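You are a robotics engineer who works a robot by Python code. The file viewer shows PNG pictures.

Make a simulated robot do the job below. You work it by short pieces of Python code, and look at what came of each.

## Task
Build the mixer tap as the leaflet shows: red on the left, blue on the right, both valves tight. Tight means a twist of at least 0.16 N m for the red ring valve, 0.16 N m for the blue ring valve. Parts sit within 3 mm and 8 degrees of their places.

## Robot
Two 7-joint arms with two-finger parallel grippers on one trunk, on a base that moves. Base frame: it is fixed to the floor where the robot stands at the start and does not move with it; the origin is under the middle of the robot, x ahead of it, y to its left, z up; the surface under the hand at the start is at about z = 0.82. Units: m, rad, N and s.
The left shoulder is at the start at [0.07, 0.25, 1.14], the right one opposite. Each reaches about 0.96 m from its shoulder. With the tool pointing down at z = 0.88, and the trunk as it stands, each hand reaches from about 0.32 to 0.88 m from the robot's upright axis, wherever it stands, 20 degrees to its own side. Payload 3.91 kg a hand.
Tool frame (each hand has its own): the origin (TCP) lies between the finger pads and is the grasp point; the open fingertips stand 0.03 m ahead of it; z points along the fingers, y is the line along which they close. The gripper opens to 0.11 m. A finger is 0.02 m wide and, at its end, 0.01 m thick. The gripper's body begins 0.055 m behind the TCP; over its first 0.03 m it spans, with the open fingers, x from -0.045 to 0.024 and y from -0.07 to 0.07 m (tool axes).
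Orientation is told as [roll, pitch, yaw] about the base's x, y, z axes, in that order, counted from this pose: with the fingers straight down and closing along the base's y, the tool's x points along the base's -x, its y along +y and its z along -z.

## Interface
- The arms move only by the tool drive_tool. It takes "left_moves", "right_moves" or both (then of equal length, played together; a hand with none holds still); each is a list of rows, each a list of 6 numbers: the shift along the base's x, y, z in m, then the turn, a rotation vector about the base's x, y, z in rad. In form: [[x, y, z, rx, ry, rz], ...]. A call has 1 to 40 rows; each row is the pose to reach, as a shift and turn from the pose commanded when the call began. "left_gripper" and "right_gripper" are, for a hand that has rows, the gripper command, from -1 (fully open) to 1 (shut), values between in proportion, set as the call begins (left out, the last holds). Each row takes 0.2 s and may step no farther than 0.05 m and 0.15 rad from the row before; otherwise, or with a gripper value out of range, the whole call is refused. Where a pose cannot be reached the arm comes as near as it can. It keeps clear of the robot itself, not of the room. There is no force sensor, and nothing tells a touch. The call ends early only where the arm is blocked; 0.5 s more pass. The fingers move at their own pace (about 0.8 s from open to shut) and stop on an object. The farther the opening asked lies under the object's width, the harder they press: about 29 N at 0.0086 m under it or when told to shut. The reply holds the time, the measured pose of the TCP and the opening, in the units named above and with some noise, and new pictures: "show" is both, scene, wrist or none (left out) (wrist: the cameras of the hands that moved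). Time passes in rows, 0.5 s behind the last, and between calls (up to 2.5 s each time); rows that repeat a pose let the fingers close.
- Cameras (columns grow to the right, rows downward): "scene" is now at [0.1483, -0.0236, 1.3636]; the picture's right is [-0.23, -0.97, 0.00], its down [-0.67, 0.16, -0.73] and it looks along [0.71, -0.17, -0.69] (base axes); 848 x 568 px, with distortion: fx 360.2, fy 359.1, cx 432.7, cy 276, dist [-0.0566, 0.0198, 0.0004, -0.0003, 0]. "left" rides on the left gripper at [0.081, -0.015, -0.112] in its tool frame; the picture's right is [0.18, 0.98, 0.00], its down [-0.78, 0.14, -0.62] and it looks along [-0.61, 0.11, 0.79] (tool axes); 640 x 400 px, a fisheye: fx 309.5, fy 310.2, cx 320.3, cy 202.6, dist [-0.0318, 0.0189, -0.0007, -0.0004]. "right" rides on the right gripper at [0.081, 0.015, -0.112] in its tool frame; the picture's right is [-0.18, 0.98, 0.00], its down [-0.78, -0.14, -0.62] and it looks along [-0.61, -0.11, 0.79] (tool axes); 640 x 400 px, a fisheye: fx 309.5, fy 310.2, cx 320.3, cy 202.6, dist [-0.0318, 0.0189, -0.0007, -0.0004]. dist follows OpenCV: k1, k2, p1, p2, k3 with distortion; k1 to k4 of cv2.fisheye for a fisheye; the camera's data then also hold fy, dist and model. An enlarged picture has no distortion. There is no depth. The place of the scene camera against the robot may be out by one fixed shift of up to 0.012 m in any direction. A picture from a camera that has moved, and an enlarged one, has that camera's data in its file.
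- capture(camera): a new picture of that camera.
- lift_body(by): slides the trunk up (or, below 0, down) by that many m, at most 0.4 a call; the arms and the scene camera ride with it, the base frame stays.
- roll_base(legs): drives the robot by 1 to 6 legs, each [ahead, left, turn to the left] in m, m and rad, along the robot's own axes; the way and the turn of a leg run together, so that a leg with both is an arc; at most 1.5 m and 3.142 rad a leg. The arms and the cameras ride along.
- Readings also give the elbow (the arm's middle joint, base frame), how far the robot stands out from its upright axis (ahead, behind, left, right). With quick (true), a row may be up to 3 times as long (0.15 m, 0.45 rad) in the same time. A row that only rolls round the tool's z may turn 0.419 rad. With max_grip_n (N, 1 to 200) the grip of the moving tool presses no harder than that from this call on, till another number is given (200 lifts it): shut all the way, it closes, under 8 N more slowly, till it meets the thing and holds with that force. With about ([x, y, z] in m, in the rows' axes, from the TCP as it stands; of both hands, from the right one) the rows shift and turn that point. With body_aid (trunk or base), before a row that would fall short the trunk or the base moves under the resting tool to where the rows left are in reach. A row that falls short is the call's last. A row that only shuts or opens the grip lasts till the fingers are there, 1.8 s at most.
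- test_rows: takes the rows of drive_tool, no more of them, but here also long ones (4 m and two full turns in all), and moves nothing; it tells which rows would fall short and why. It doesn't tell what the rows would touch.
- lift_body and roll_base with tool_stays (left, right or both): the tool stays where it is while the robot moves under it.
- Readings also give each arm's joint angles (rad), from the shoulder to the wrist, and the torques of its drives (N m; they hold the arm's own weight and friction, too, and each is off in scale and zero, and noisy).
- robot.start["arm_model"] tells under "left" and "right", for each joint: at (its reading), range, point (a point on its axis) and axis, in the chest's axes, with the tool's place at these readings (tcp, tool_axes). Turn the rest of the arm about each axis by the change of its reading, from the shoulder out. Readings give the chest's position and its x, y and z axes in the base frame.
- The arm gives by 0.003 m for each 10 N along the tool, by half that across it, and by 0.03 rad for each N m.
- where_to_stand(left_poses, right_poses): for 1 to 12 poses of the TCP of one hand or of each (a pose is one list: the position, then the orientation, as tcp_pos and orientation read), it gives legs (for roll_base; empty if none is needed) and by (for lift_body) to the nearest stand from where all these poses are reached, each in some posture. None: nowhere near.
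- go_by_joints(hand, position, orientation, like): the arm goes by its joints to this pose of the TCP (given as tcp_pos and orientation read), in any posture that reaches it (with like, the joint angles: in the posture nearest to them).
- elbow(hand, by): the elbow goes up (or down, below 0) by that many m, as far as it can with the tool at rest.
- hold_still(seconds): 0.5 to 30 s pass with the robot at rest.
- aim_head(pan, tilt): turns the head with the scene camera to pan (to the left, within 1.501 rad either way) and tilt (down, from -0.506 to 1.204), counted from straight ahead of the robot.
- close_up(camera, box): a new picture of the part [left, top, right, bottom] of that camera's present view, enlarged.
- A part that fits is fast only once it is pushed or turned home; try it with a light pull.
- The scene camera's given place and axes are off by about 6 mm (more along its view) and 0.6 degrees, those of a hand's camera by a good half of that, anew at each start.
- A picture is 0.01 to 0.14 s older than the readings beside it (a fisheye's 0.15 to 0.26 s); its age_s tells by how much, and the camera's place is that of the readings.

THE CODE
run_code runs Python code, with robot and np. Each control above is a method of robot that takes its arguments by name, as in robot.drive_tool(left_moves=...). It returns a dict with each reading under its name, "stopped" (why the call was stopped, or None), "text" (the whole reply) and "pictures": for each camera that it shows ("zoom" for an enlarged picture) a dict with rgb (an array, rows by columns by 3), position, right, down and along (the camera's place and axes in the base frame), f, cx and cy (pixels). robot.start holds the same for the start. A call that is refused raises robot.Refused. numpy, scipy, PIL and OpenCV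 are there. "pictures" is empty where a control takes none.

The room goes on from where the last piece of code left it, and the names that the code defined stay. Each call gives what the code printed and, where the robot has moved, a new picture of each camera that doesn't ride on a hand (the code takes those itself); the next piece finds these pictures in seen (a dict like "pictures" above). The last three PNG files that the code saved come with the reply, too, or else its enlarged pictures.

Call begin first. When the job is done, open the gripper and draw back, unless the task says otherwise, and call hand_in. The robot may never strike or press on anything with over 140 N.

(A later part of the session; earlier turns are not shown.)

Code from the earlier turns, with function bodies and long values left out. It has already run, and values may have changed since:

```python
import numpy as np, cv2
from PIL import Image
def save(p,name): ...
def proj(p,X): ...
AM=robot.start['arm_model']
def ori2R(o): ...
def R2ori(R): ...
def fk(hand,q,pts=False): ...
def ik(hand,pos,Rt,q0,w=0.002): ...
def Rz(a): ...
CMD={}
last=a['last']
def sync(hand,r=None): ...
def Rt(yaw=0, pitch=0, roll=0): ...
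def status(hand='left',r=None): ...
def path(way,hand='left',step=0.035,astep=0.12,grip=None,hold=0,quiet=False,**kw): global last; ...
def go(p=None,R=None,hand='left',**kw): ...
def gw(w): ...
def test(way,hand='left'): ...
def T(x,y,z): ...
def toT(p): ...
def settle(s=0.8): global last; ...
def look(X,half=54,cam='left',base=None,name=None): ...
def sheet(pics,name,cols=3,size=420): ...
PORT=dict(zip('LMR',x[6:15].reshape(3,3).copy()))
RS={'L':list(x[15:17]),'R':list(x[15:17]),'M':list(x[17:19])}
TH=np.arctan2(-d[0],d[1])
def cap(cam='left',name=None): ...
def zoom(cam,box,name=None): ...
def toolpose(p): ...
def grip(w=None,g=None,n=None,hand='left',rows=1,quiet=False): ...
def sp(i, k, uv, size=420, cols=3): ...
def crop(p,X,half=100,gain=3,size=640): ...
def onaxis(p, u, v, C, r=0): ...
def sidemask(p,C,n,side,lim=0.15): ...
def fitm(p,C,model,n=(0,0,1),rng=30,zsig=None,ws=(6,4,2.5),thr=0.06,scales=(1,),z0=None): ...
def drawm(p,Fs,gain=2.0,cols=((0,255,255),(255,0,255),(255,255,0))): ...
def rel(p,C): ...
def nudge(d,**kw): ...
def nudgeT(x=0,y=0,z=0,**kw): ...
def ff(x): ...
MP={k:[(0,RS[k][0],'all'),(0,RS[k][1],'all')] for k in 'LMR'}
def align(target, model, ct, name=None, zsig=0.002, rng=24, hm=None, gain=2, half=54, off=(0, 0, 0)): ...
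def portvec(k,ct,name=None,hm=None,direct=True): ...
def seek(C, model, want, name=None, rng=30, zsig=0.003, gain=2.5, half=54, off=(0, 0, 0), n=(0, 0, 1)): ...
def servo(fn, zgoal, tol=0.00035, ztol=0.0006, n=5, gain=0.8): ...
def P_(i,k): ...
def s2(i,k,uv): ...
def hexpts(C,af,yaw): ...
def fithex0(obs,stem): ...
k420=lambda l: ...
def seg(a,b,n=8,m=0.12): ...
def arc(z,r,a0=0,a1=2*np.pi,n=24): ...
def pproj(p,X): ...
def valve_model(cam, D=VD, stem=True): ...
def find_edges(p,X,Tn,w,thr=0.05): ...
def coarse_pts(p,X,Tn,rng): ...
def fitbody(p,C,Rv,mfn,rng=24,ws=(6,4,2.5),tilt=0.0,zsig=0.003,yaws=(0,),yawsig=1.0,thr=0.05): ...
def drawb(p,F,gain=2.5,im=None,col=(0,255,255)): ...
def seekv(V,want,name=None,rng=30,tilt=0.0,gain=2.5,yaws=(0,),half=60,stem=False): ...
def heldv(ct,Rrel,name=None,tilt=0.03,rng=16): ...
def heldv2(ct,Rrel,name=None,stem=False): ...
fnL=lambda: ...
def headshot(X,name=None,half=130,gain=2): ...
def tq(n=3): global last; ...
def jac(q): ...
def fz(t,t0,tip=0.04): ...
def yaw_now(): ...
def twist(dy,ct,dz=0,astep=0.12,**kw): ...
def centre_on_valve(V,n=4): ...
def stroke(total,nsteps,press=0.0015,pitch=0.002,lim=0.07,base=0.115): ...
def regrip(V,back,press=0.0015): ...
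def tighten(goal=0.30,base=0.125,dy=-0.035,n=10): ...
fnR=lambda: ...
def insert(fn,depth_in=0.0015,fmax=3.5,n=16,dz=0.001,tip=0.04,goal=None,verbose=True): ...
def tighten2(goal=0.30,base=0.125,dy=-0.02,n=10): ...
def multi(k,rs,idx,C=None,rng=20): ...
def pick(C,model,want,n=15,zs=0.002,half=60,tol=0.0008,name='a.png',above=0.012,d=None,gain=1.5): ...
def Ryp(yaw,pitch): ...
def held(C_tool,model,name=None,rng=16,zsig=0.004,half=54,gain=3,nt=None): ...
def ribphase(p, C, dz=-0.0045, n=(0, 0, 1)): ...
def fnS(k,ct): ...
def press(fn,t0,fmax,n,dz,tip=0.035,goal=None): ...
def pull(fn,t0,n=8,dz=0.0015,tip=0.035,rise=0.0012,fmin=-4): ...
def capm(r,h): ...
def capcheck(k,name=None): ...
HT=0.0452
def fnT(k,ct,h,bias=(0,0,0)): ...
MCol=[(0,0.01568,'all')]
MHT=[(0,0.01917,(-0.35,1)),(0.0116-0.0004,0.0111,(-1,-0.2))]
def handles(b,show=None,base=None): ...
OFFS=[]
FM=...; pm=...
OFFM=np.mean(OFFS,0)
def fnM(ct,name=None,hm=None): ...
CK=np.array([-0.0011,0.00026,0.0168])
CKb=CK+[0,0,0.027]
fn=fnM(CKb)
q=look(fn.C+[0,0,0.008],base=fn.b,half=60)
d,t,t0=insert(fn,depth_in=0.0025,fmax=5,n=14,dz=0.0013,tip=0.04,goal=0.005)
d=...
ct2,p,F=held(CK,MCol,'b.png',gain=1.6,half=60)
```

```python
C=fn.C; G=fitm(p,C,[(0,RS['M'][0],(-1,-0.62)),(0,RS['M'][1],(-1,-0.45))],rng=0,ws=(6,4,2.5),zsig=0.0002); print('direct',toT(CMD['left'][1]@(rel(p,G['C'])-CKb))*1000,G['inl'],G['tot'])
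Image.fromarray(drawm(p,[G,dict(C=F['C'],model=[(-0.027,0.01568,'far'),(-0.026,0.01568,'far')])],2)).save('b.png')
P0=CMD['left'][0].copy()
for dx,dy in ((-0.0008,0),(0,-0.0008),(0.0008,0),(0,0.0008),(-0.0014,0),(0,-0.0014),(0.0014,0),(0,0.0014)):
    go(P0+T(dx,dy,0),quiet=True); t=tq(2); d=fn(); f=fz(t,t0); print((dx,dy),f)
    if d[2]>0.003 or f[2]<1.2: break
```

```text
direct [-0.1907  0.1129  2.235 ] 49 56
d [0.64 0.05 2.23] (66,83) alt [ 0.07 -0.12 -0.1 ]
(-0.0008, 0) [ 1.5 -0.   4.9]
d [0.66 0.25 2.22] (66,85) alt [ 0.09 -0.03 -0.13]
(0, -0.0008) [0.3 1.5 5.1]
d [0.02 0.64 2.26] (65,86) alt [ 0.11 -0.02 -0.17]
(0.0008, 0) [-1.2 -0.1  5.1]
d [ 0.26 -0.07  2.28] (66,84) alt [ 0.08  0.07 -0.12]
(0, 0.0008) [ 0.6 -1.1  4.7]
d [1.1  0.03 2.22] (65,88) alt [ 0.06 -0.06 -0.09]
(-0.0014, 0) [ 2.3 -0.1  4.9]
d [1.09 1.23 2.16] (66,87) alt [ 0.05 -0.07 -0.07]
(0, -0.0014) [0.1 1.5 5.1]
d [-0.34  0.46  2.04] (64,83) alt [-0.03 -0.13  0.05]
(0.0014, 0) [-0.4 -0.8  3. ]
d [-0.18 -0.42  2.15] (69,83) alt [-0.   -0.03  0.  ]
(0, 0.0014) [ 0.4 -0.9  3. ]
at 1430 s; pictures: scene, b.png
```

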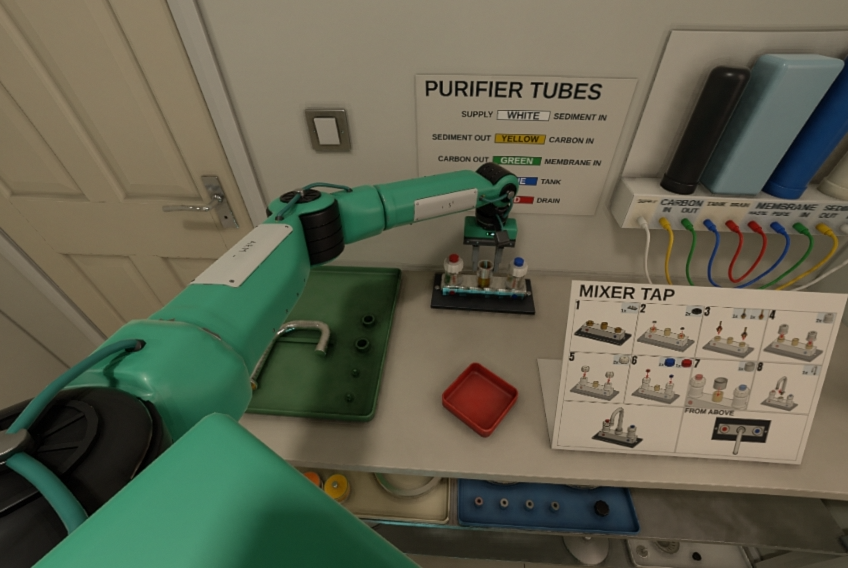

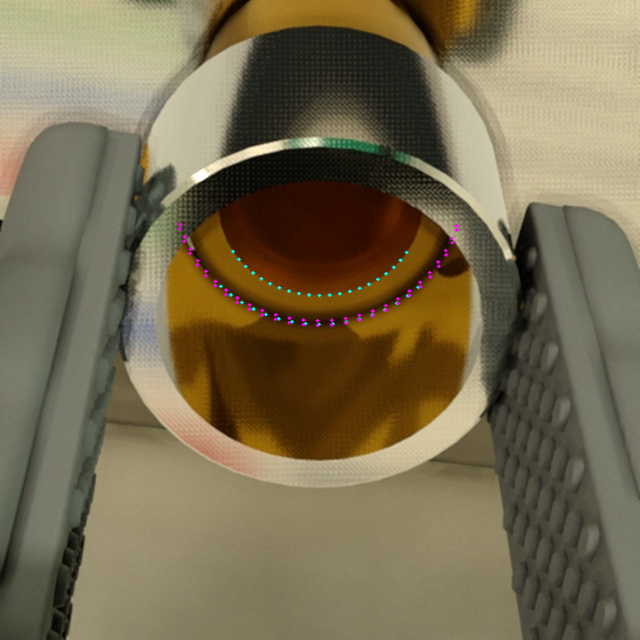

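```python
go(P0+[0,0,0.003],quiet=True); settle()
CKb=CK+[0.0007,0,0.025]
fn=fnM(CKb)
d=servo(fn,0.001,n=6,gain=0.5,tol=0.0004,ztol=0.001)
d,t,t0=insert(fn,depth_in=0.001,fmax=5,n=10,dz=0.001,tip=0.04,goal=0.004)
ct2,p,F=held(CK,MCol,'b.png',gain=2,half=60)
```

```text
d [ 0.46  0.35 -1.66] (70,85) alt [ 0.08 -0.1  -0.12]
d [ 0.59  0.08 -0.61] (64,83) alt [ 0.06 -0.01 -0.1 ]
d [ 0.65  0.08 -0.71] (64,82) alt [-0.03  0.    0.04]
d [-0.3  -0.11 -0.53] (65,84) alt [ 0.01 -0.04 -0.02]
left t=1435.0 pos=[ 0.8074 -0.4625  0.937 ] err_mm=[-0.4 -0.1 -0.9] rerr=[ 0.001 -0.    -0.   ] w=0.0371 q=[1.365, 0.555, -1.449, 1.058, -1.731, 1.494, -2.19] tq=[38.7, 1.63, 7.08, 0.45, -0.17, 0.12, 0.16] chest_z=1.2309 
d [-0.3  -0.16 -0.53] (65,81) alt [-0.01 -0.04  0.01]
d [-0.11 -0.59  0.14] (66,84) alt [ 0.   -0.03 -0.01]
   cmd z 0.9369 F [-0.1  0.1 -0.2]
d [-0.05 -0.8   1.34] (64,83) alt [ 0.02 -0.04 -0.04]
   cmd z 0.9359 F [-0.1 -0.  -0.2]
d [-0.   -1.01  2.49] (66,83) alt [ 0.03 -0.02 -0.04]
   cmd z 0.9349 F [-0.1  0.  -0.1]
d [-0.04 -0.15  3.73] (66,81) alt [ 0.11 -0.07 -0.16]
   cmd z 0.9339 F [-0.1 -0.1 -0.2]
d [-0.06 -0.13  3.71] (67,83) alt [ 0.11 -0.07 -0.16]
   cmd z 0.9329 F [-0.1  0.  -0.1]
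d [ 0.04 -0.42  4.79] (64,82) alt [ 0.05 -0.02 -0.07]
   cmd z 0.9319 F [-0.  -0.  -0.3]
held in tool [-1.1798  0.2683 16.8702] 82 82 0.046
at 1445 s; pictures: scene, b.png
```

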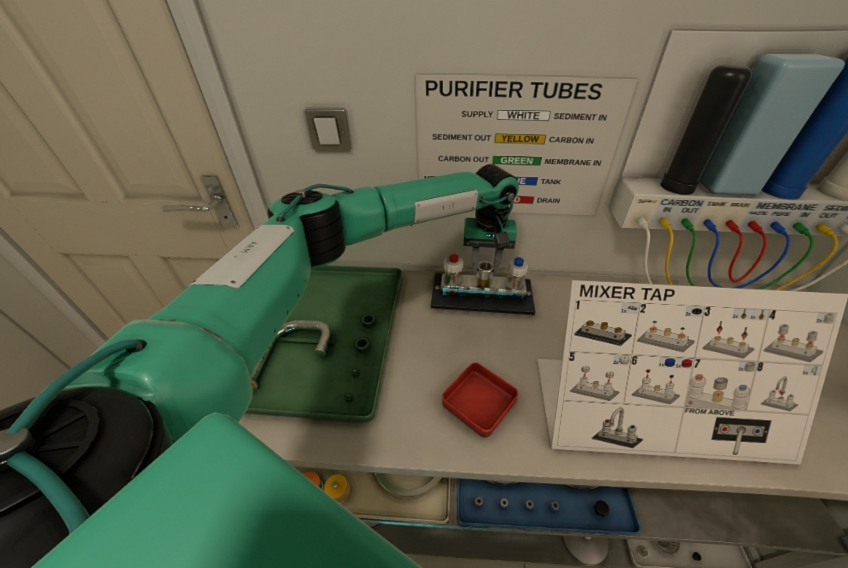

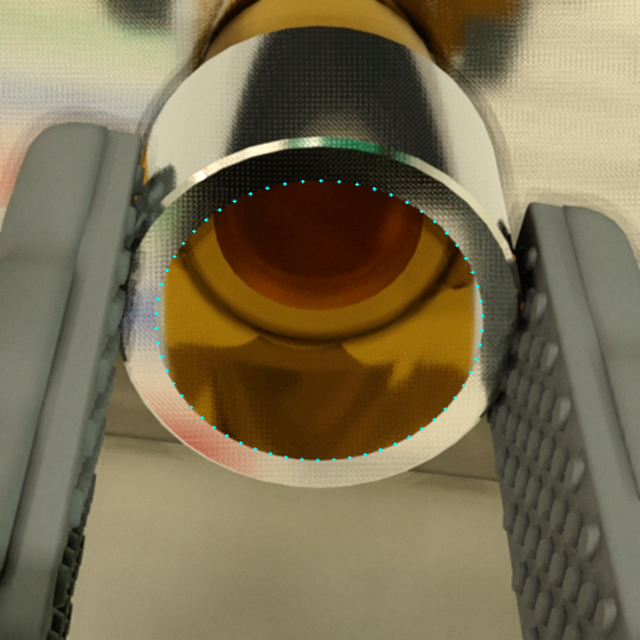

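```python
import inspect
status()
```

```text
left t=1445.3 pos=[ 0.8072 -0.4614  0.9325] err_mm=[-0.3  1.6  0.6] rerr=[ 0.001 -0.    -0.   ] w=0.0371 q=[1.358, 0.553, -1.45, 1.054, -1.735, 1.487, -2.192] tq=[38.94, 1.55, 7.08, 0.62, -0.16, 0.13, 0.12] chest_z=1.2309
at 1445 s; pictures: none, as the robot has not moved
```

```python
d,t=press(fn,t0,8,18,0.002,tip=0.04)
status()
b=cap('left','a.png')
headshot(PORT['M'],'b.png',half=200)
```

```text
d [ 0.07 -0.41  4.79] (67,82) alt [ 0.03 -0.02 -0.05]
d [ 0.37 -0.27  7.48] (65,80) alt [ 0.07 -0.   -0.11]
   cmd z 0.9299 F [2.3 0.7 0.3]
d [ 0.39 -0.36  9.18] (64,82) alt [ 0.07  0.08 -0.1 ]
   cmd z 0.9279 F [ 0.2  0.1 -0.2]
d [ 0.05  0.01 11.59] (64,81) alt [ 0.16  0.11 -0.22]
   cmd z 0.9259 F [ 0.8  1.  -0.3]
d [-0.    0.28 13.62] (61,81) alt [ 0.05 -0.09 -0.07]
   cmd z 0.9239 F [0.7 2.  0.4]
d [-0.22  0.2  15.86] (66,79) alt [ 0.16  0.03 -0.22]
   cmd z 0.9219 F [0.5 2.4 0.8]
d [-0.07  0.12 18.15] (62,76) alt [ 0.22  0.01 -0.29]
   cmd z 0.9199 F [0.2 0.3 0.1]
d [-0.01  0.52 19.78] (61,70) alt [-0.13 -0.34  0.16]
   cmd z 0.9179 F [0.3 1.6 0.3]
d [-0.14  0.67 21.27] (60,66) alt [ 0.   -0.44  0.  ]
   cmd z 0.9159 F [0.2 2.5 1.1]
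d [-0.02  0.48 23.41] (57,65) alt [-0.06 -0.38  0.08]
   cmd z 0.9139 F [-0.   0.1 -0.1]
d [ 0.14  0.13 26.06] (55,66) alt [-0.07 -0.28  0.08]
   cmd z 0.9119 F [-0.1  0.   0.3]
d [ 0.26  0.1  27.67] (48,65) alt [-0.02 -0.43  0.03]
   cmd z 0.9099 F [-0.  0. -0.]
d [-0.38 -0.12 28.1 ] (47,65) alt [-0.03 -0.45  0.04]
   cmd z 0.9079 F [-0.4  0.1  3. ]
d [-0.37 -0.1  28.11] (49,64) alt [-0.03 -0.46  0.04]
   cmd z 0.9059 F [-0.1  0.4  7.1]
d [-0.34 -0.13 28.06] (49,67) alt [-0.08 -0.44  0.1 ]
   cmd z 0.9039 F [-0.6  1.1 10.8]
left t=1467.6 pos=[ 0.8078 -0.4618  0.9097] err_mm=[-0.2  0.2  5.8] rerr=[ 0.     0.002 -0.001] w=0.0371 q=[1.328, 0.539, -1.457, 1.021, -1.744, 1.45, -2.208] tq=[29.89, 1.15, 4.6, 0.23, -0.18, -0.13, 0.15] chest_z=1.2292
at 1468 s; pictures: scene, a.png, b.png
```

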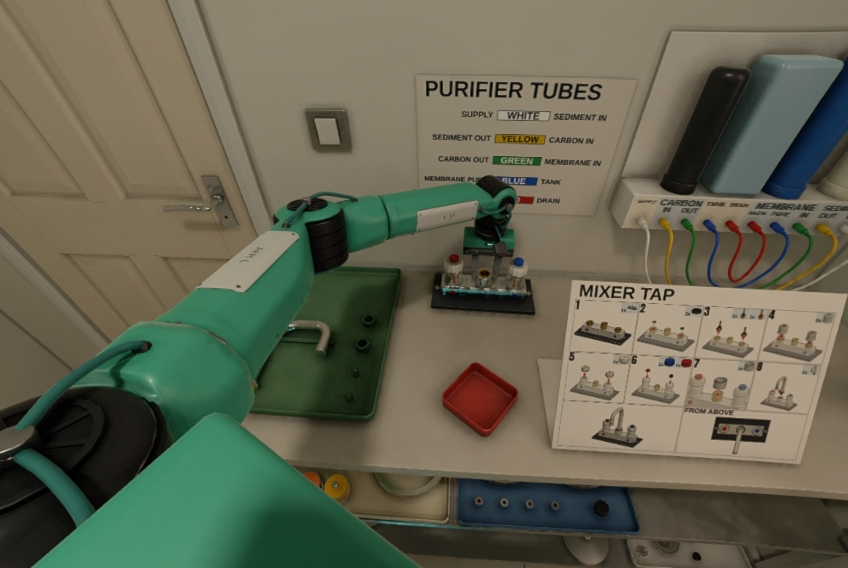

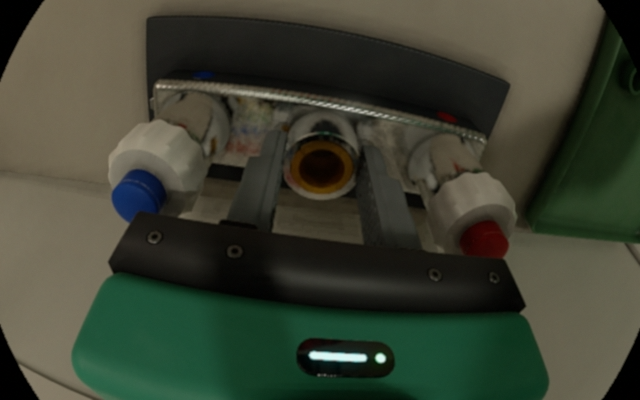

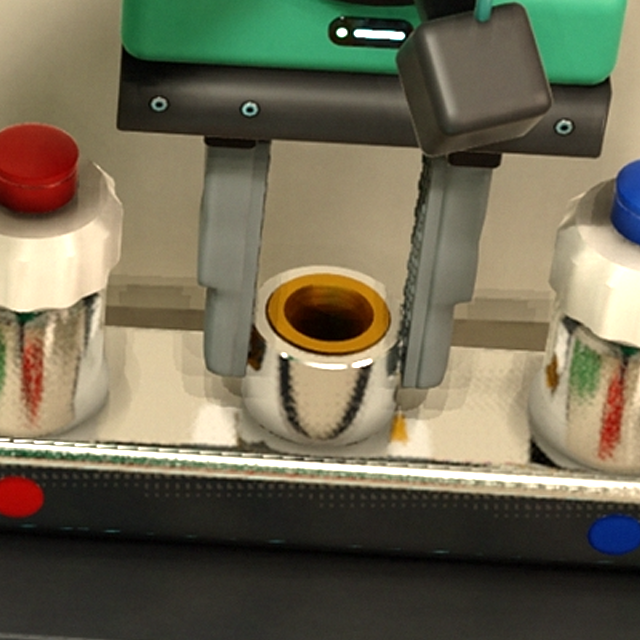

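```python
d,t=press(fn,t0,14,2,0.002,tip=0.04)
nudge([0,0,0.005],quiet=True)
d,f=pull(fn,t0,tip=0.04)
status()
```

```text
d [-0.37 -0.13 28.09] (47,65) alt [-0.06 -0.42  0.07]
d [-0.38 -0.11 28.12] (48,64) alt [-0.03 -0.42  0.04]
   cmd z 0.9019 F [-1.   1.6 14.5]
d [-0.35 -0.09 28.1 ] (48,65) alt [-0.05 -0.44  0.07]
d [-0.4  -0.16 28.14] (46,65) alt [-0.02 -0.38  0.03]
   F [ 0.7 -0.3  3.3]
d [-0.36 -0.4  27.15] (52,64) alt [-0.01 -0.42  0.02]
   F [-0.1  0.   0.1]
d [-0.33 -0.58 26.34] (52,64) alt [ 0.01 -0.41 -0.01]
   F [-0.1  0.   0.4]
left t=1474.9 pos=[ 0.8084 -0.4615  0.9113] err_mm=[ 0.5  0.4 -0.1] rerr=[ 0.001  0.002 -0.001] w=0.0371 q=[1.332, 0.545, -1.457, 1.033, -1.744, 1.456, -2.203] tq=[38.55, 1.58, 6.97, 0.64, -0.16, 0.12, 0.12] chest_z=1.2295
at 1475 s; pictures: scene, 4134_zoom.png, 4139_zoom.png, 4140_zoom.png
```

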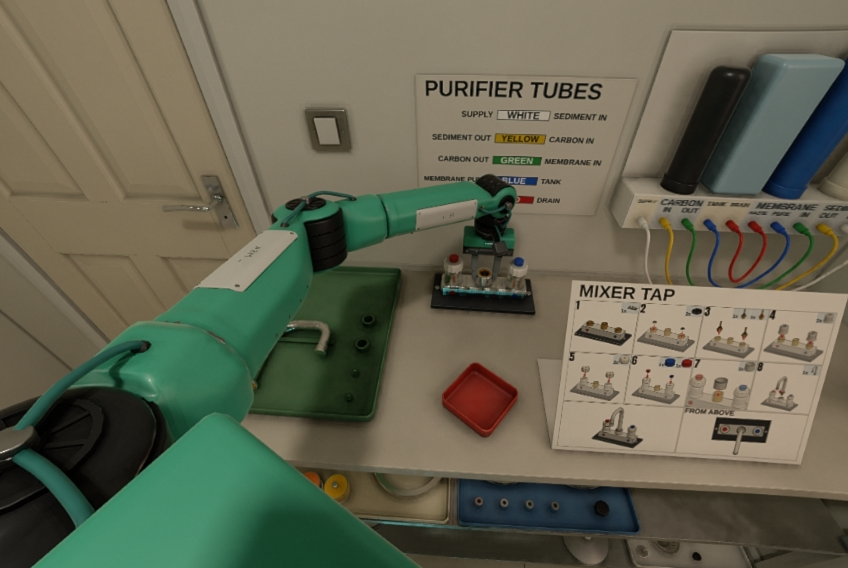

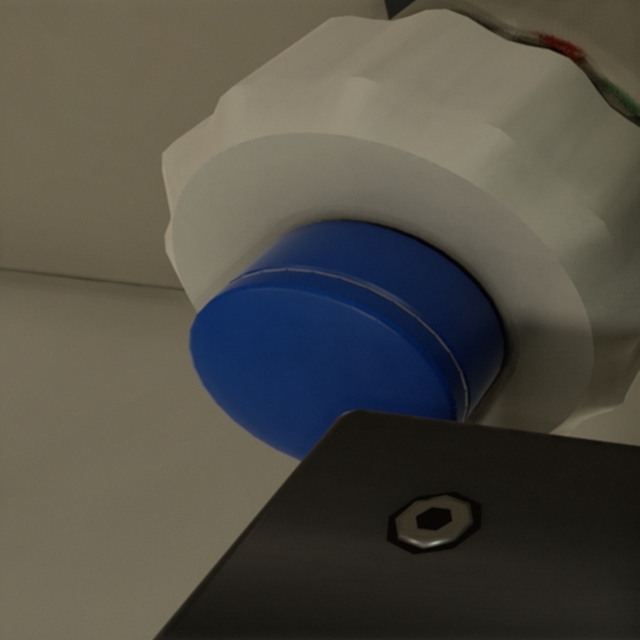

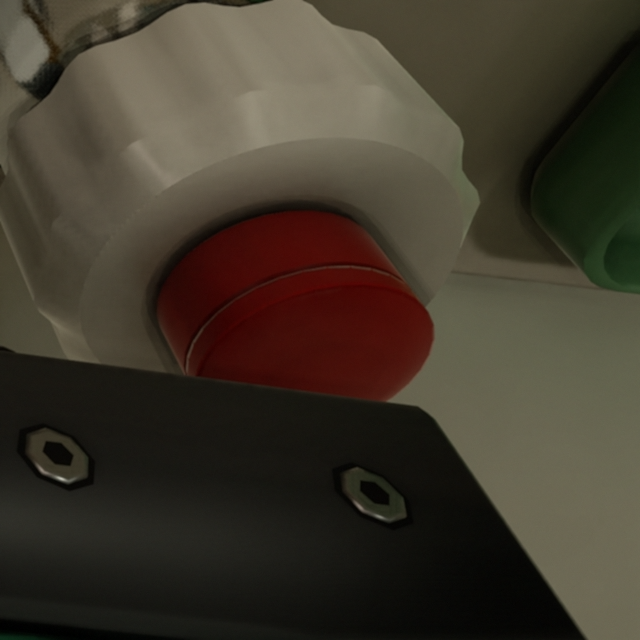

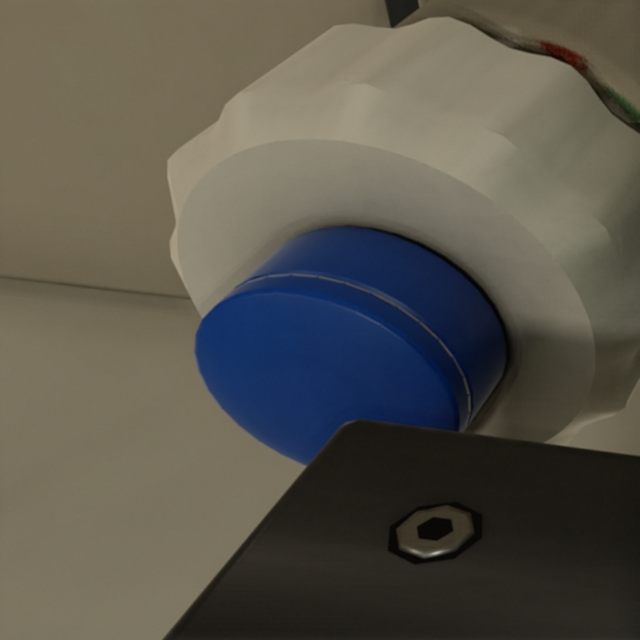

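```python
d,t=press(fn,t0,2.0,4,0.0015,tip=0.04)
grip(0.048); settle(0.7)
nudge([0,0,0.03],step=0.01,quiet=True)
nudge([0,0,0.06],step=0.02); settle(1.0)
b=cap('left','a.png')
p=look(PORT['M'],half=60,base=b); save(np.clip(np.asarray(p['rgb'])*2.0,0,255).astype(np.uint8),'c.png')
headshot(PORT['M'],'b.png',half=260)
```

```text
d [-0.32 -0.58 26.34] (51,66) alt [-0.   -0.42  0.01]
d [-0.12 -0.64 27.36] (51,68) alt [-0.12 -0.42  0.14]
   cmd z 0.9099 F [-0.  -0.4  0.2]
d [-0.24  0.03 28.13] (49,64) alt [-0.01 -0.45  0.01]
   cmd z 0.9084 F [0.2 0.6 1.9]
d [ 0.48  0.12 28.04] (47,64) alt [-0.1  -0.4   0.12]
   cmd z 0.9069 F [ 1.  -0.9  6.7]
left t=1481.2 pos=[ 0.8058 -0.4616  0.9075] err_mm=[-2.   0.5  0.6] rerr=[ 0.     0.002 -0.001] w=0.0481 q=[1.326, 0.545, -1.459, 1.035, -1.745, 1.447, -2.201] tq=[38.86, 1.02, 6.94, 0.4, -0.15, 0.13, 0.12] chest_z=1.2294 
left t=1483.7 pos=[ 0.8076 -0.4611  0.9967] err_mm=[-0.2  1.  -0.2] rerr=[ 0.     0.002 -0.001] w=0.0481 q=[1.438, 0.576, -1.429, 1.1, -1.703, 1.58, -2.175] tq=[38.18, 0.08, 7.21, 0.09, -0.14, 0.21, 0.1] chest_z=1.2294 
Traceback (most recent call last):
  File "code118", line 6, in <module>
    p=look(PORT['M'],half=60,base=b); save(np.clip(np.asarray(p['rgb'])*2.0,0,255).astype(np.uint8),'c.png')
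                                      ~~~~^^^^^^^^^^^^^^^^^^^^^^^^^^^^^^^^^^^^^^^^^^^^^^^^^^^^^^^^^^^^^^^^^^
  File "code1", line 6, in save
    Image.fromarray(np.asarray(p['rgb']).astype(np.uint8)).save(name)
                               ~^^^^^^^
IndexError: only integers, slices (`:`), ellipsis (`...`), numpy.newaxis (`None`) and integer or boolean arrays are valid indices
at 1485 s; pictures: scene, a.png
```

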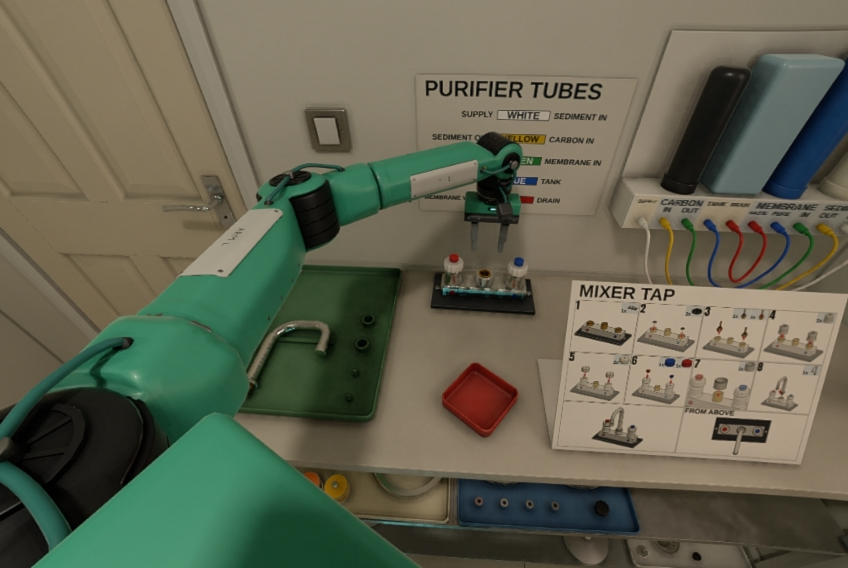

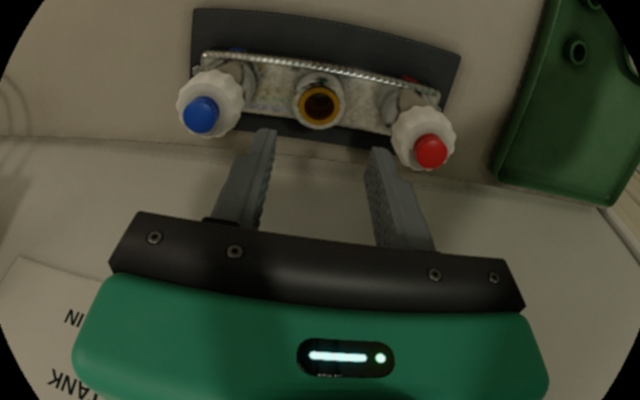

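```python
p1=zoom('scene',[680,350,820,462],'a.png')
p2=zoom('scene',[555,345,695,460],'b.png')
p3=zoom('scene',[215,295,365,400],'c.png')
```

```text
at 1485 s; pictures: a.png, b.png, c.png
```

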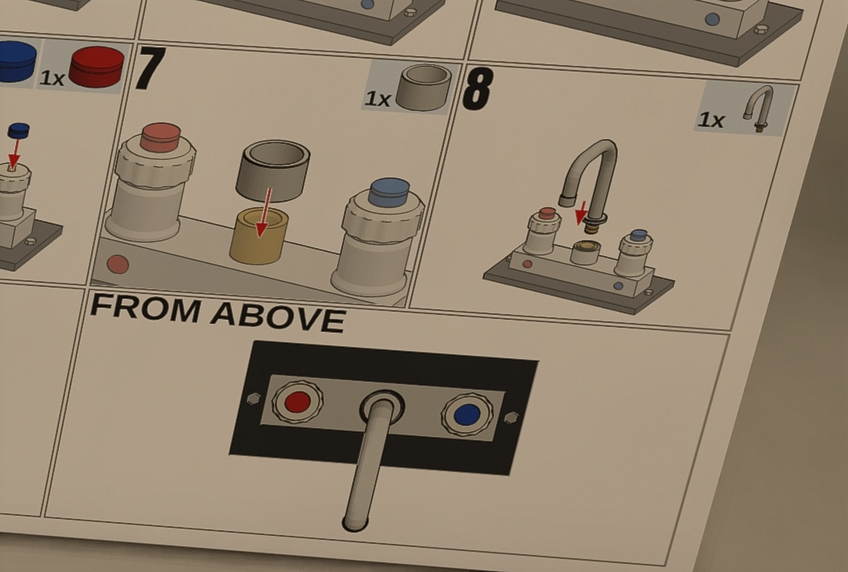

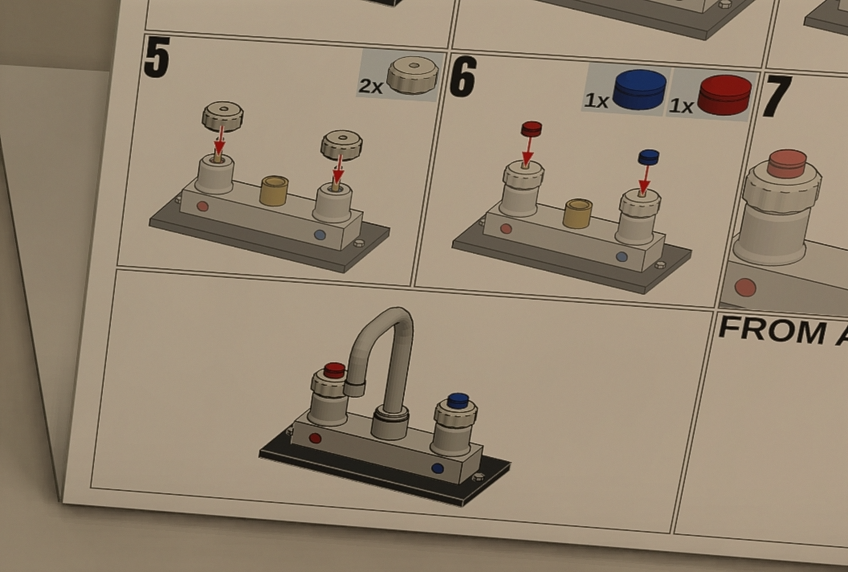

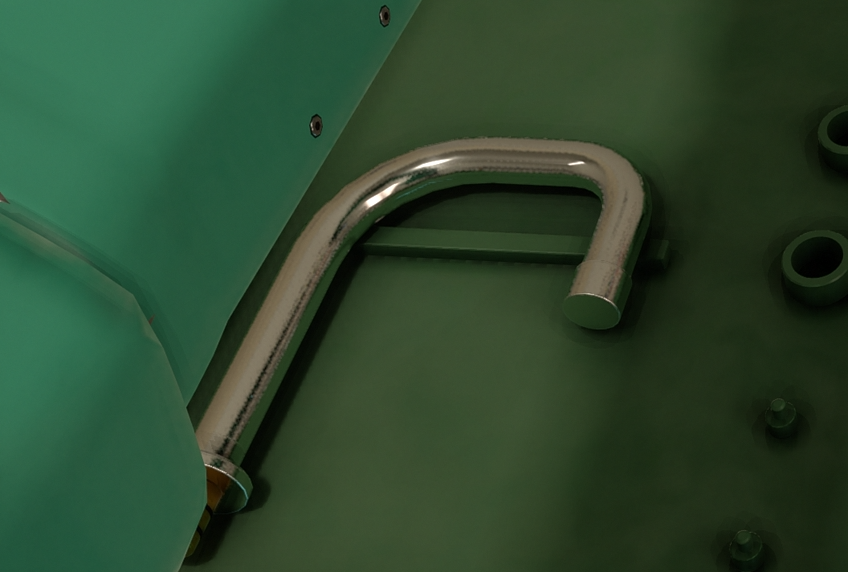

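```python
way=[(T(0.80,-0.3153,1.04),Rt(0)),(T(0.70,0.09,1.02),Rt(0))]
test(way)
path(way,grip=-1); settle(1.0)
b=cap('left','a.png'); SP=[b]
print(toT(np.array(b['position'])))
```

```text
every row is in reach
left t=1488.3 pos=[ 0.7037 -0.0312  1.0181] err_mm=[-1.3  1.2 -1.9] rerr=[ 0.     0.    -0.002] w=0.1098 q=[1.297, 1.677, -1.363, 1.943, -1.571, 1.497, -2.421] tq=[9.46, 5.95, 7.91, -0.69, -0.28, 0.21, 0.21] chest_z=1.2263 
[0.6204 0.0756 1.1306]
at 1489 s; pictures: scene, a.png
```

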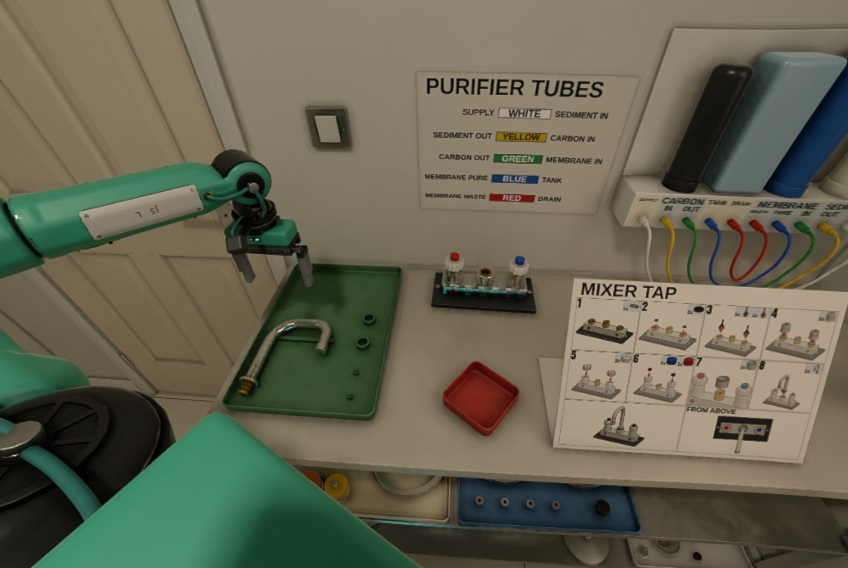

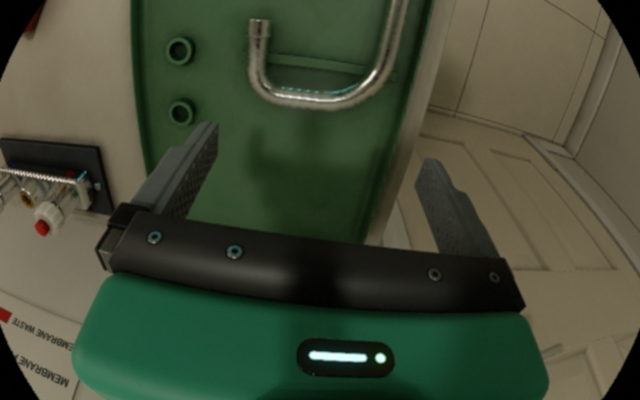

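```python
def shot(X,half=54,name=None,gain=2.0):
    b=cap(); p=look(X,half=half,base=b); return p
path([(T(0.60,0.11,1.0),Rt(0))]); settle(1.0)
b=cap('left','a.png'); SP=[b]
p=look(T(0.65,0.10,0.84),half=130,base=b); SP.append(p); Image.fromarray(np.clip(np.asarray(p['rgb'])*2.0,0,255).astype(np.uint8)).save('b.png')
p=look(T(0.58,0.15,0.84),half=54,base=b); SP.append(p); Image.fromarray(np.clip(np.asarray(p['rgb'])*2.0,0,255).astype(np.uint8)).save('c.png')
SC=[cap('scene'),zoom('scene',[215,305,365,405])]
```

```text
left t=1490.4 pos=[0.6097 0.0085 1.0008] err_mm=[-0.3  3.9  0.8] rerr=[ 0.002 -0.003 -0.002] w=0.1098 q=[1.302, 1.915, -1.482, 2.197, -1.599, 1.381, -2.4] tq=[2.15, 5.63, 7.16, -1.25, -0.12, 0.2, 0.11] chest_z=1.2284
at 1491 s; pictures: scene, a.png, b.png, c.png
```

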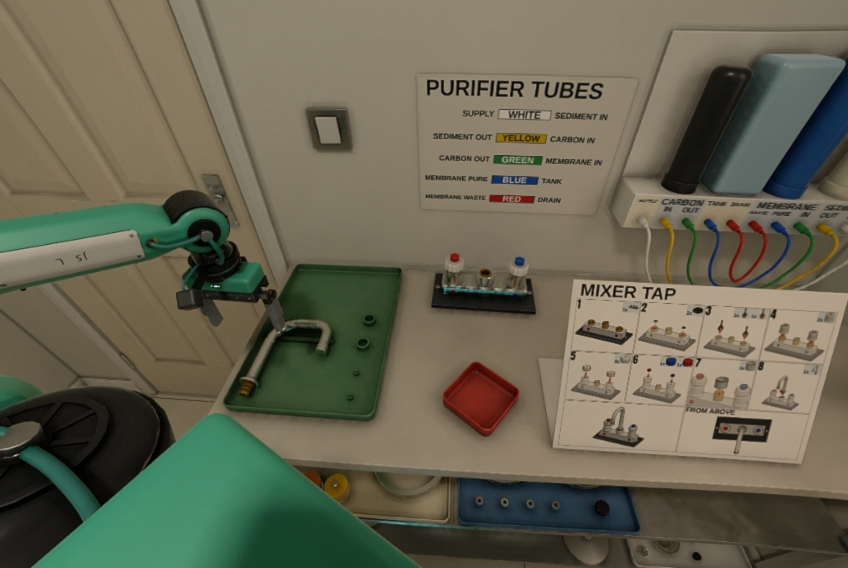

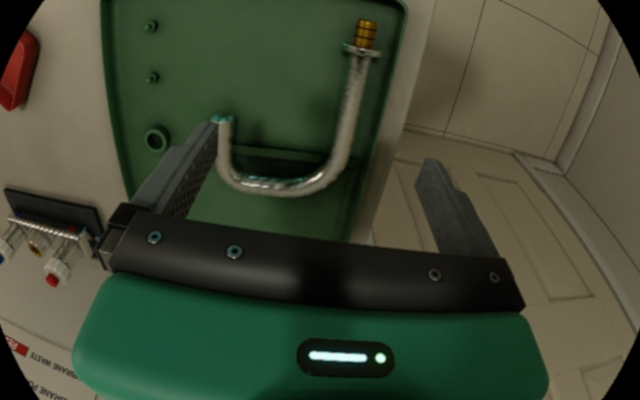

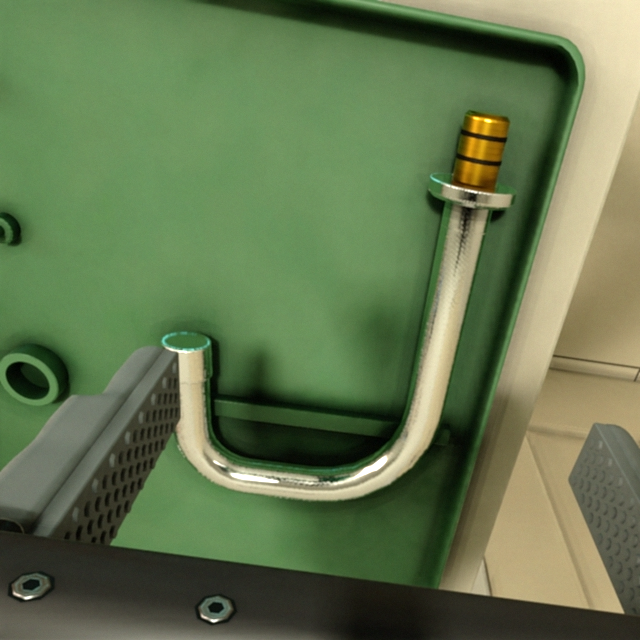

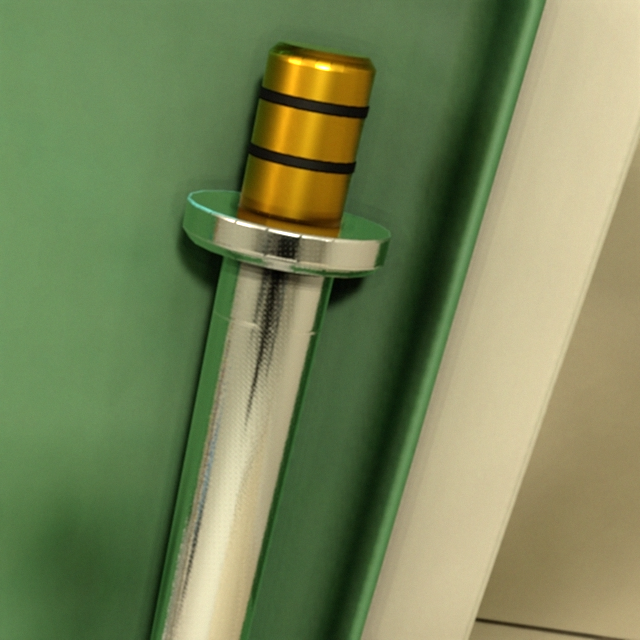

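```python
path([(T(0.64,0.04,1.0),Rt(0))],quiet=True); settle(1.0)
b=cap('left'); SP.append(b); SP.append(look(T(0.65,0.10,0.84),half=130,base=b)); SP.append(look(T(0.58,0.15,0.84),half=54,base=b))
path([(T(0.62,0.15,1.0),Rt(0))],quiet=True); settle(1.0)
b=cap('left'); SP.append(b); SP.append(look(T(0.65,0.10,0.84),half=130,base=b)); SP.append(look(T(0.58,0.15,0.84),half=54,base=b))
def ortho(p,z,x0,x1,y0,y1,res=0.0004,gain=2.0):
    xs=np.arange(x1,x0,-res); ys=np.arange(y1,y0,-res); X,Y=np.meshgrid(xs,ys,indexing='ij')
    P=(np.stack([X.ravel(),Y.ravel(),X.ravel()*0+z],1))@Rz(TH).T
    uv=proj(p,P).reshape(X.shape+(2,)).astype(np.float32)
    im=np.clip(cv2.remap(np.asarray(p['rgb']).astype(np.float32),uv[...,0],uv[...,1],cv2.INTER_LINEAR)*gain,0,255).astype(np.uint8)
    for x in np.arange(np.ceil(x0*50)/50,x1,0.02):
        r=int(round((x1-x)/res)); cv2.line(im,(0,r),(12,r),(255,0,0),1); cv2.putText(im,f'{x:.2f}',(14,r+4),0,0.35,(255,255,0),1)
    for y in np.arange(np.ceil(y0*50)/50,y1,0.02):
        c=int(round((y1-y)/res)); cv2.line(im,(c,0),(c,12),(255,0,0),1); cv2.putText(im,f'{y:.2f}',(c-14,24),0,0.35,(255,255,0),1)
    return im
print(T(1,0,0),Rz(TH)@[1,0,0])
ims=[ortho(SP[i],0.841,0.52,0.78,0.0,0.21) for i in (1,4,7)]
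Image.fromarray(np.hstack(ims)).save('a.png')
```

```text
[ 0.9849 -0.1729  0.    ] [ 0.9849 -0.1729  0.    ]
at 1496 s; pictures: scene, a.png
```

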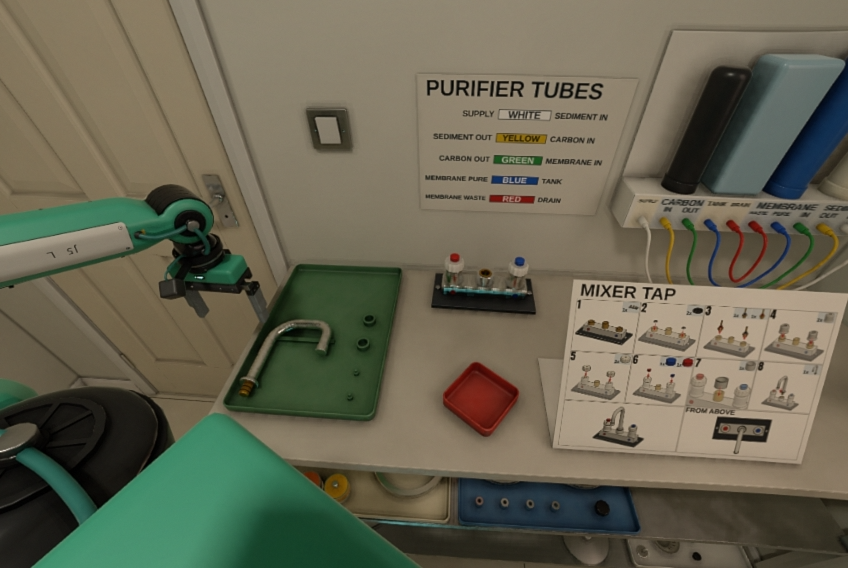

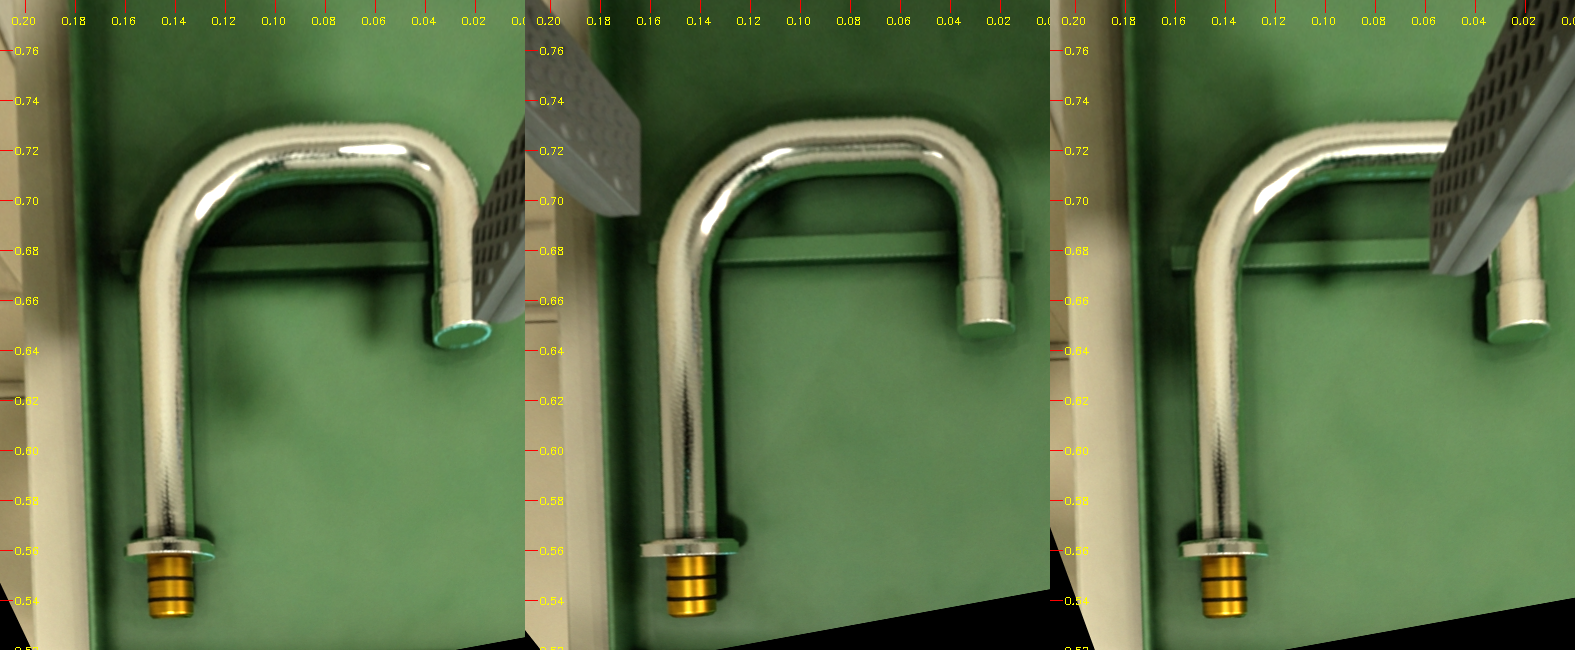

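```python
print(np.round(AM['left']['range'],2))
Rc=np.array(last['chest axes']).T; print([k for k in last.keys() if isinstance(k,str)])
pc=np.array(last['chest position'] if 'chest position' in last else last['chest'])
def ikb(p,R,q0,pc_=None):
    pc_=pc if pc_ is None else pc_
    q,e,m=ik('left',Rc.T@(p-pc_),Rc.T@R,q0); P=fk('left',q,True)[2]@Rc.T+pc_
    return q,e,m,np.array([toT(x) for x in P])
q0=np.array(last['left_joint angles'])
for a in (30,45):
    al=np.radians(a)
    Rp=Rt(0,al); Rf=Rt(-np.pi/2,0,-al)
    pp=T(0.5585+0.078,0.143,0.8405)-Rp[:,2]*0.0195; pf=PORT['M']+[0,0,0.078]-Rf[:,2]*0.0195
    for nm,p,R in (('pick',pp,Rp),('final',pf,Rf)):
        seen_=[]
        rng_=np.random.default_rng(0); rg=np.array(AM['left']['range'])
        for k in range(14):
            qs=q0 if k==0 else rg[:,0]+rng_.random(7)*(rg[:,1]-rg[:,0])
            q,e,m,P=ikb(p,R,qs)
            if e<0.003 and not any(np.abs(q-s).max()<0.2 for s in seen_):
                seen_.append(q); print(a,nm,k,np.round(q,2),round(m.min(),2),'elbow',np.round(P[3],2),'wrist',np.round(P[5],2))
```

```text
[[-1.15  2.97]
 [-0.4   2.57]
 [-2.57  2.57]
 [ 0.03  2.51]
 [-2.86  2.86]
 [-2.01  2.01]
 [-3.    3.  ]]
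['stopped', 'text', 'clock', 'left_tcp_pos', 'left_orientation', 'left_gripper_width', 'left_joint angles', 'left_joint torques', 'left_elbow', 'right_tcp_pos', 'right_orientation', 'right_gripper_width', 'right_joint angles', 'right_joint torques', 'right_elbow', 'trunk travel left (down, up)', 'robot x, y, heading', 'stands out', 'chest position', 'chest axes', 'head pan, tilt', 'pictures']
30 pick 0 [ 0.69  1.5  -1.18  1.59 -1.38  1.54 -2.66] 0.34 elbow [0.45 0.3  1.2 ] wrist [0.74 0.14 1.02]
30 pick 1 [1.43 0.07 1.98 1.59 1.22 1.38 2.03] 0.47 elbow [ 0.62 -0.18  1.17] wrist [0.74 0.14 1.02]
30 pick 3 [ 1.38  0.05  1.92  1.59 -1.86 -1.43 -1.13] 0.45 elbow [ 0.61 -0.18  1.15] wrist [0.74 0.14 1.02]
30 pick 4 [-1.03  2.38 -0.37  1.59 -0.27  0.88  3.  ] 0.0 elbow [0.6  0.1  1.36] wrist [0.74 0.14 1.02]
30 pick 6 [ 0.44  1.49 -0.91  1.59 -1.4   1.56 -2.66] 0.35 elbow [0.45 0.3  1.19] wrist [0.74 0.14 1.02]
30 final 1 [ 1.47  0.77 -1.61  1.21 -1.23  1.06  2.35] 0.66 elbow [0.63 0.06 1.2 ] wrist [ 0.88 -0.21  1.15]
30 final 2 [ 1.78 -0.29  2.18  1.21 -1.48 -1.36 -2.05] 0.11 elbow [ 0.55 -0.3   1.3 ] wrist [ 0.88 -0.21  1.15]
30 final 5 [ 1.27  0.75 -1.24  1.21 -1.47  1.21  2.38] 0.62 elbow [0.62 0.06 1.15] wrist [ 0.88 -0.21  1.15]
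30 final 9 [ 1.17  0.72 -1.05  1.21  1.55 -1.3  -0.75] 0.71 elbow [0.62 0.05 1.12] wrist [ 0.88 -0.21  1.15]
45 pick 0 [ 1.01  1.37 -1.55  1.39 -1.25  1.76 -2.74] 0.25 elbow [0.49 0.27 1.18] wrist [0.78 0.14 0.99]
45 pick 1 [1.36 0.12 1.99 1.39 1.02 1.56 2.17] 0.44 elbow [ 0.62 -0.15  1.14] wrist [0.78 0.14 0.99]
45 pick 3 [ 1.31  0.1   1.92  1.38 -2.06 -1.61 -1.  ] 0.39 elbow [ 0.62 -0.16  1.12] wrist [0.78 0.14 0.99]
45 pick 9 [ 1.03  1.37 -1.57  1.39  1.89 -1.75  0.4 ] 0.25 elbow [0.49 0.27 1.18] wrist [0.78 0.14 0.99]
45 final 1 [ 1.39  0.85 -1.56  1.24 -0.99  0.89  2.13] 0.87 elbow [0.62 0.09 1.18] wrist [ 0.88 -0.17  1.12]
45 final 2 [ 1.73 -0.23  2.18  1.23 -1.24 -1.5  -2.18] 0.17 elbow [ 0.56 -0.28  1.28] wrist [ 0.88 -0.17  1.12]
45 final 5 [ 1.07  0.78 -0.98  1.24 -1.39  1.12  2.24] 0.76 elbow [0.6  0.08 1.1 ] wrist [ 0.88 -0.17  1.12]
45 final 10 [ 0.97  0.72 -0.78  1.24  1.62 -1.21 -0.89] 0.79 elbow [0.6  0.07 1.07] wrist [ 0.88 -0.17  1.12]
at 1496 s; pictures: none, as the robot has not moved
```

```python
path([(T(0.60,0.10,1.05),Rt(0)),(T(0.56,0.03,1.10),Rt(0))],grip=gw(0.034)); settle(0.5)
q=np.array(last['left_joint angles']); pc=np.array(last['chest position']); Rc=np.array(last['chest axes']).T
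def fkb(q):
    p,R,P=fk('left',q,True); return Rc@p+pc,Rc@R,P@Rc.T+pc
for q6 in (q[5],1.0,0.35,0):
    qa=q.copy(); qa[5]=q6; p,R,P=fkb(qa); print(q6,toT(p),toT(R[:,2]),'elbow',toT(P[3]),'wrist',toT(P[5]))
print(toT(pc), toT(np.array(cap('scene')['position'])))
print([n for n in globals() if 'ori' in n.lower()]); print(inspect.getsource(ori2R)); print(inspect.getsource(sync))
```

```text
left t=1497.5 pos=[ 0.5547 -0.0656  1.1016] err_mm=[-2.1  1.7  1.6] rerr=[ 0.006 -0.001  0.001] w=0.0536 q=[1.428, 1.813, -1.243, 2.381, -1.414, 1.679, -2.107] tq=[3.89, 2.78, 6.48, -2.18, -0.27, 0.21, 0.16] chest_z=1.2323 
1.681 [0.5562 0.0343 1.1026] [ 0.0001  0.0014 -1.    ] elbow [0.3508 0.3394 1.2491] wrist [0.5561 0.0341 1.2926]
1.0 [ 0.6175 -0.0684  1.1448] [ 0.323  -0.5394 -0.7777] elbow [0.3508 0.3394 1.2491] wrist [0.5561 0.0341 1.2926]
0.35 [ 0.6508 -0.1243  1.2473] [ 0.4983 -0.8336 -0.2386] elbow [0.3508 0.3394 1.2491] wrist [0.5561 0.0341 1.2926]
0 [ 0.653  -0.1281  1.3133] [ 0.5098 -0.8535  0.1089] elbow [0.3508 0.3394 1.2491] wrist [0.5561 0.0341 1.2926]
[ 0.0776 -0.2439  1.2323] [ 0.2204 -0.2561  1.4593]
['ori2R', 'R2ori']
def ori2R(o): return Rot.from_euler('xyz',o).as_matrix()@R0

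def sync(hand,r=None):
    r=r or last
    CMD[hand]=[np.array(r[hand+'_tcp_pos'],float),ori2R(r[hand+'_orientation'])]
at 1498 s; pictures: scene
```

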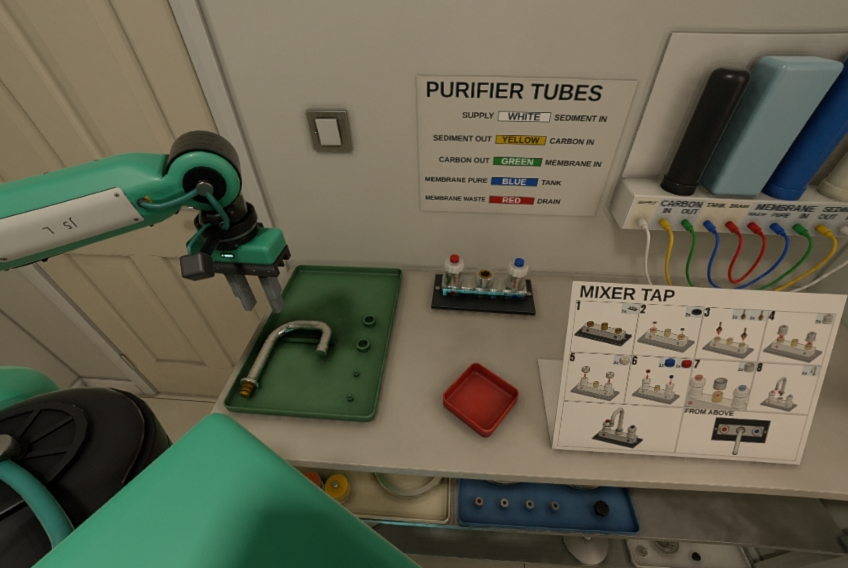

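```python
def gj(qt):
    global last
    p,R,P=fkb(qt)
    r=robot.go_by_joints(hand='left',position=[float(x) for x in p],orientation=[float(x) for x in R2ori(R)],like=[float(x) for x in qt]); last=r
    CMD['left']=[p.copy(),R.copy()]; print(r['stopped']); status(); return r
qa=q.copy(); qa[5]=0.5
gj(qa)
qb=qa.copy(); qb[4]+=np.pi; qb[5]*=-1; qb[6]+=np.pi
print(qb)
r=gj(qb); print(r['text'][:600])
```

```text
None
left t=1500.8 pos=[ 0.6165 -0.226   1.2199] err_mm=[ 0.1  0.7 -0.3] rerr=[ 0.002 -0.001 -0.002] w=0.0335 q=[1.459, 1.824, -1.262, 2.382, -1.395, 0.51, -2.124] tq=[5.07, 2.33, 6.7, -2.14, -0.16, -0.69, 0.15] chest_z=1.2328 
[ 1.428   1.812  -1.241   2.377   1.7316 -0.5     1.0336]
None
left t=1505.4 pos=[ 0.6157 -0.2258  1.2196] err_mm=[-0.7  0.8 -0.4] rerr=[-0.003  0.001  0.002] w=0.0335 q=[1.414, 1.829, -1.223, 2.388, 1.742, -0.492, 1.031] tq=[4.78, 3.43, 6.85, -2.24, -0.12, 0.99, 0.13] chest_z=1.2305 
clock: 1505.4
left_tcp_pos: [0.6157, -0.2258, 1.2196]
left_orientation: [-1.126, -0.492, 0.145]
left_gripper_width: 0.0335
left_joint angles: [1.414, 1.829, -1.223, 2.388, 1.742, -0.492, 1.031]
left_joint torques: [4.78, 3.43, 6.85, -2.24, -0.12, 0.99, 0.13]
left_elbow: [0.3996, 0.2748, 1.2502]
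right_tcp_pos: [0.2564, -0.7581, 1.3818]
right_orientation: [0.002, 0.004, -0.63]
right_gripper_width: 0.1099
right_joint angles: [2.454, 0.862, -1.824, 1.728, -0.932, 1.901, -2.236]
right_joint torques: [14.56, -7.44, 7.89, -5.28, -0.16, 0.03, -0.02]
right_elbow: [-0.085, -0.8351, 1.4403]
trunk travel
at 1505 s; pictures: scene
```

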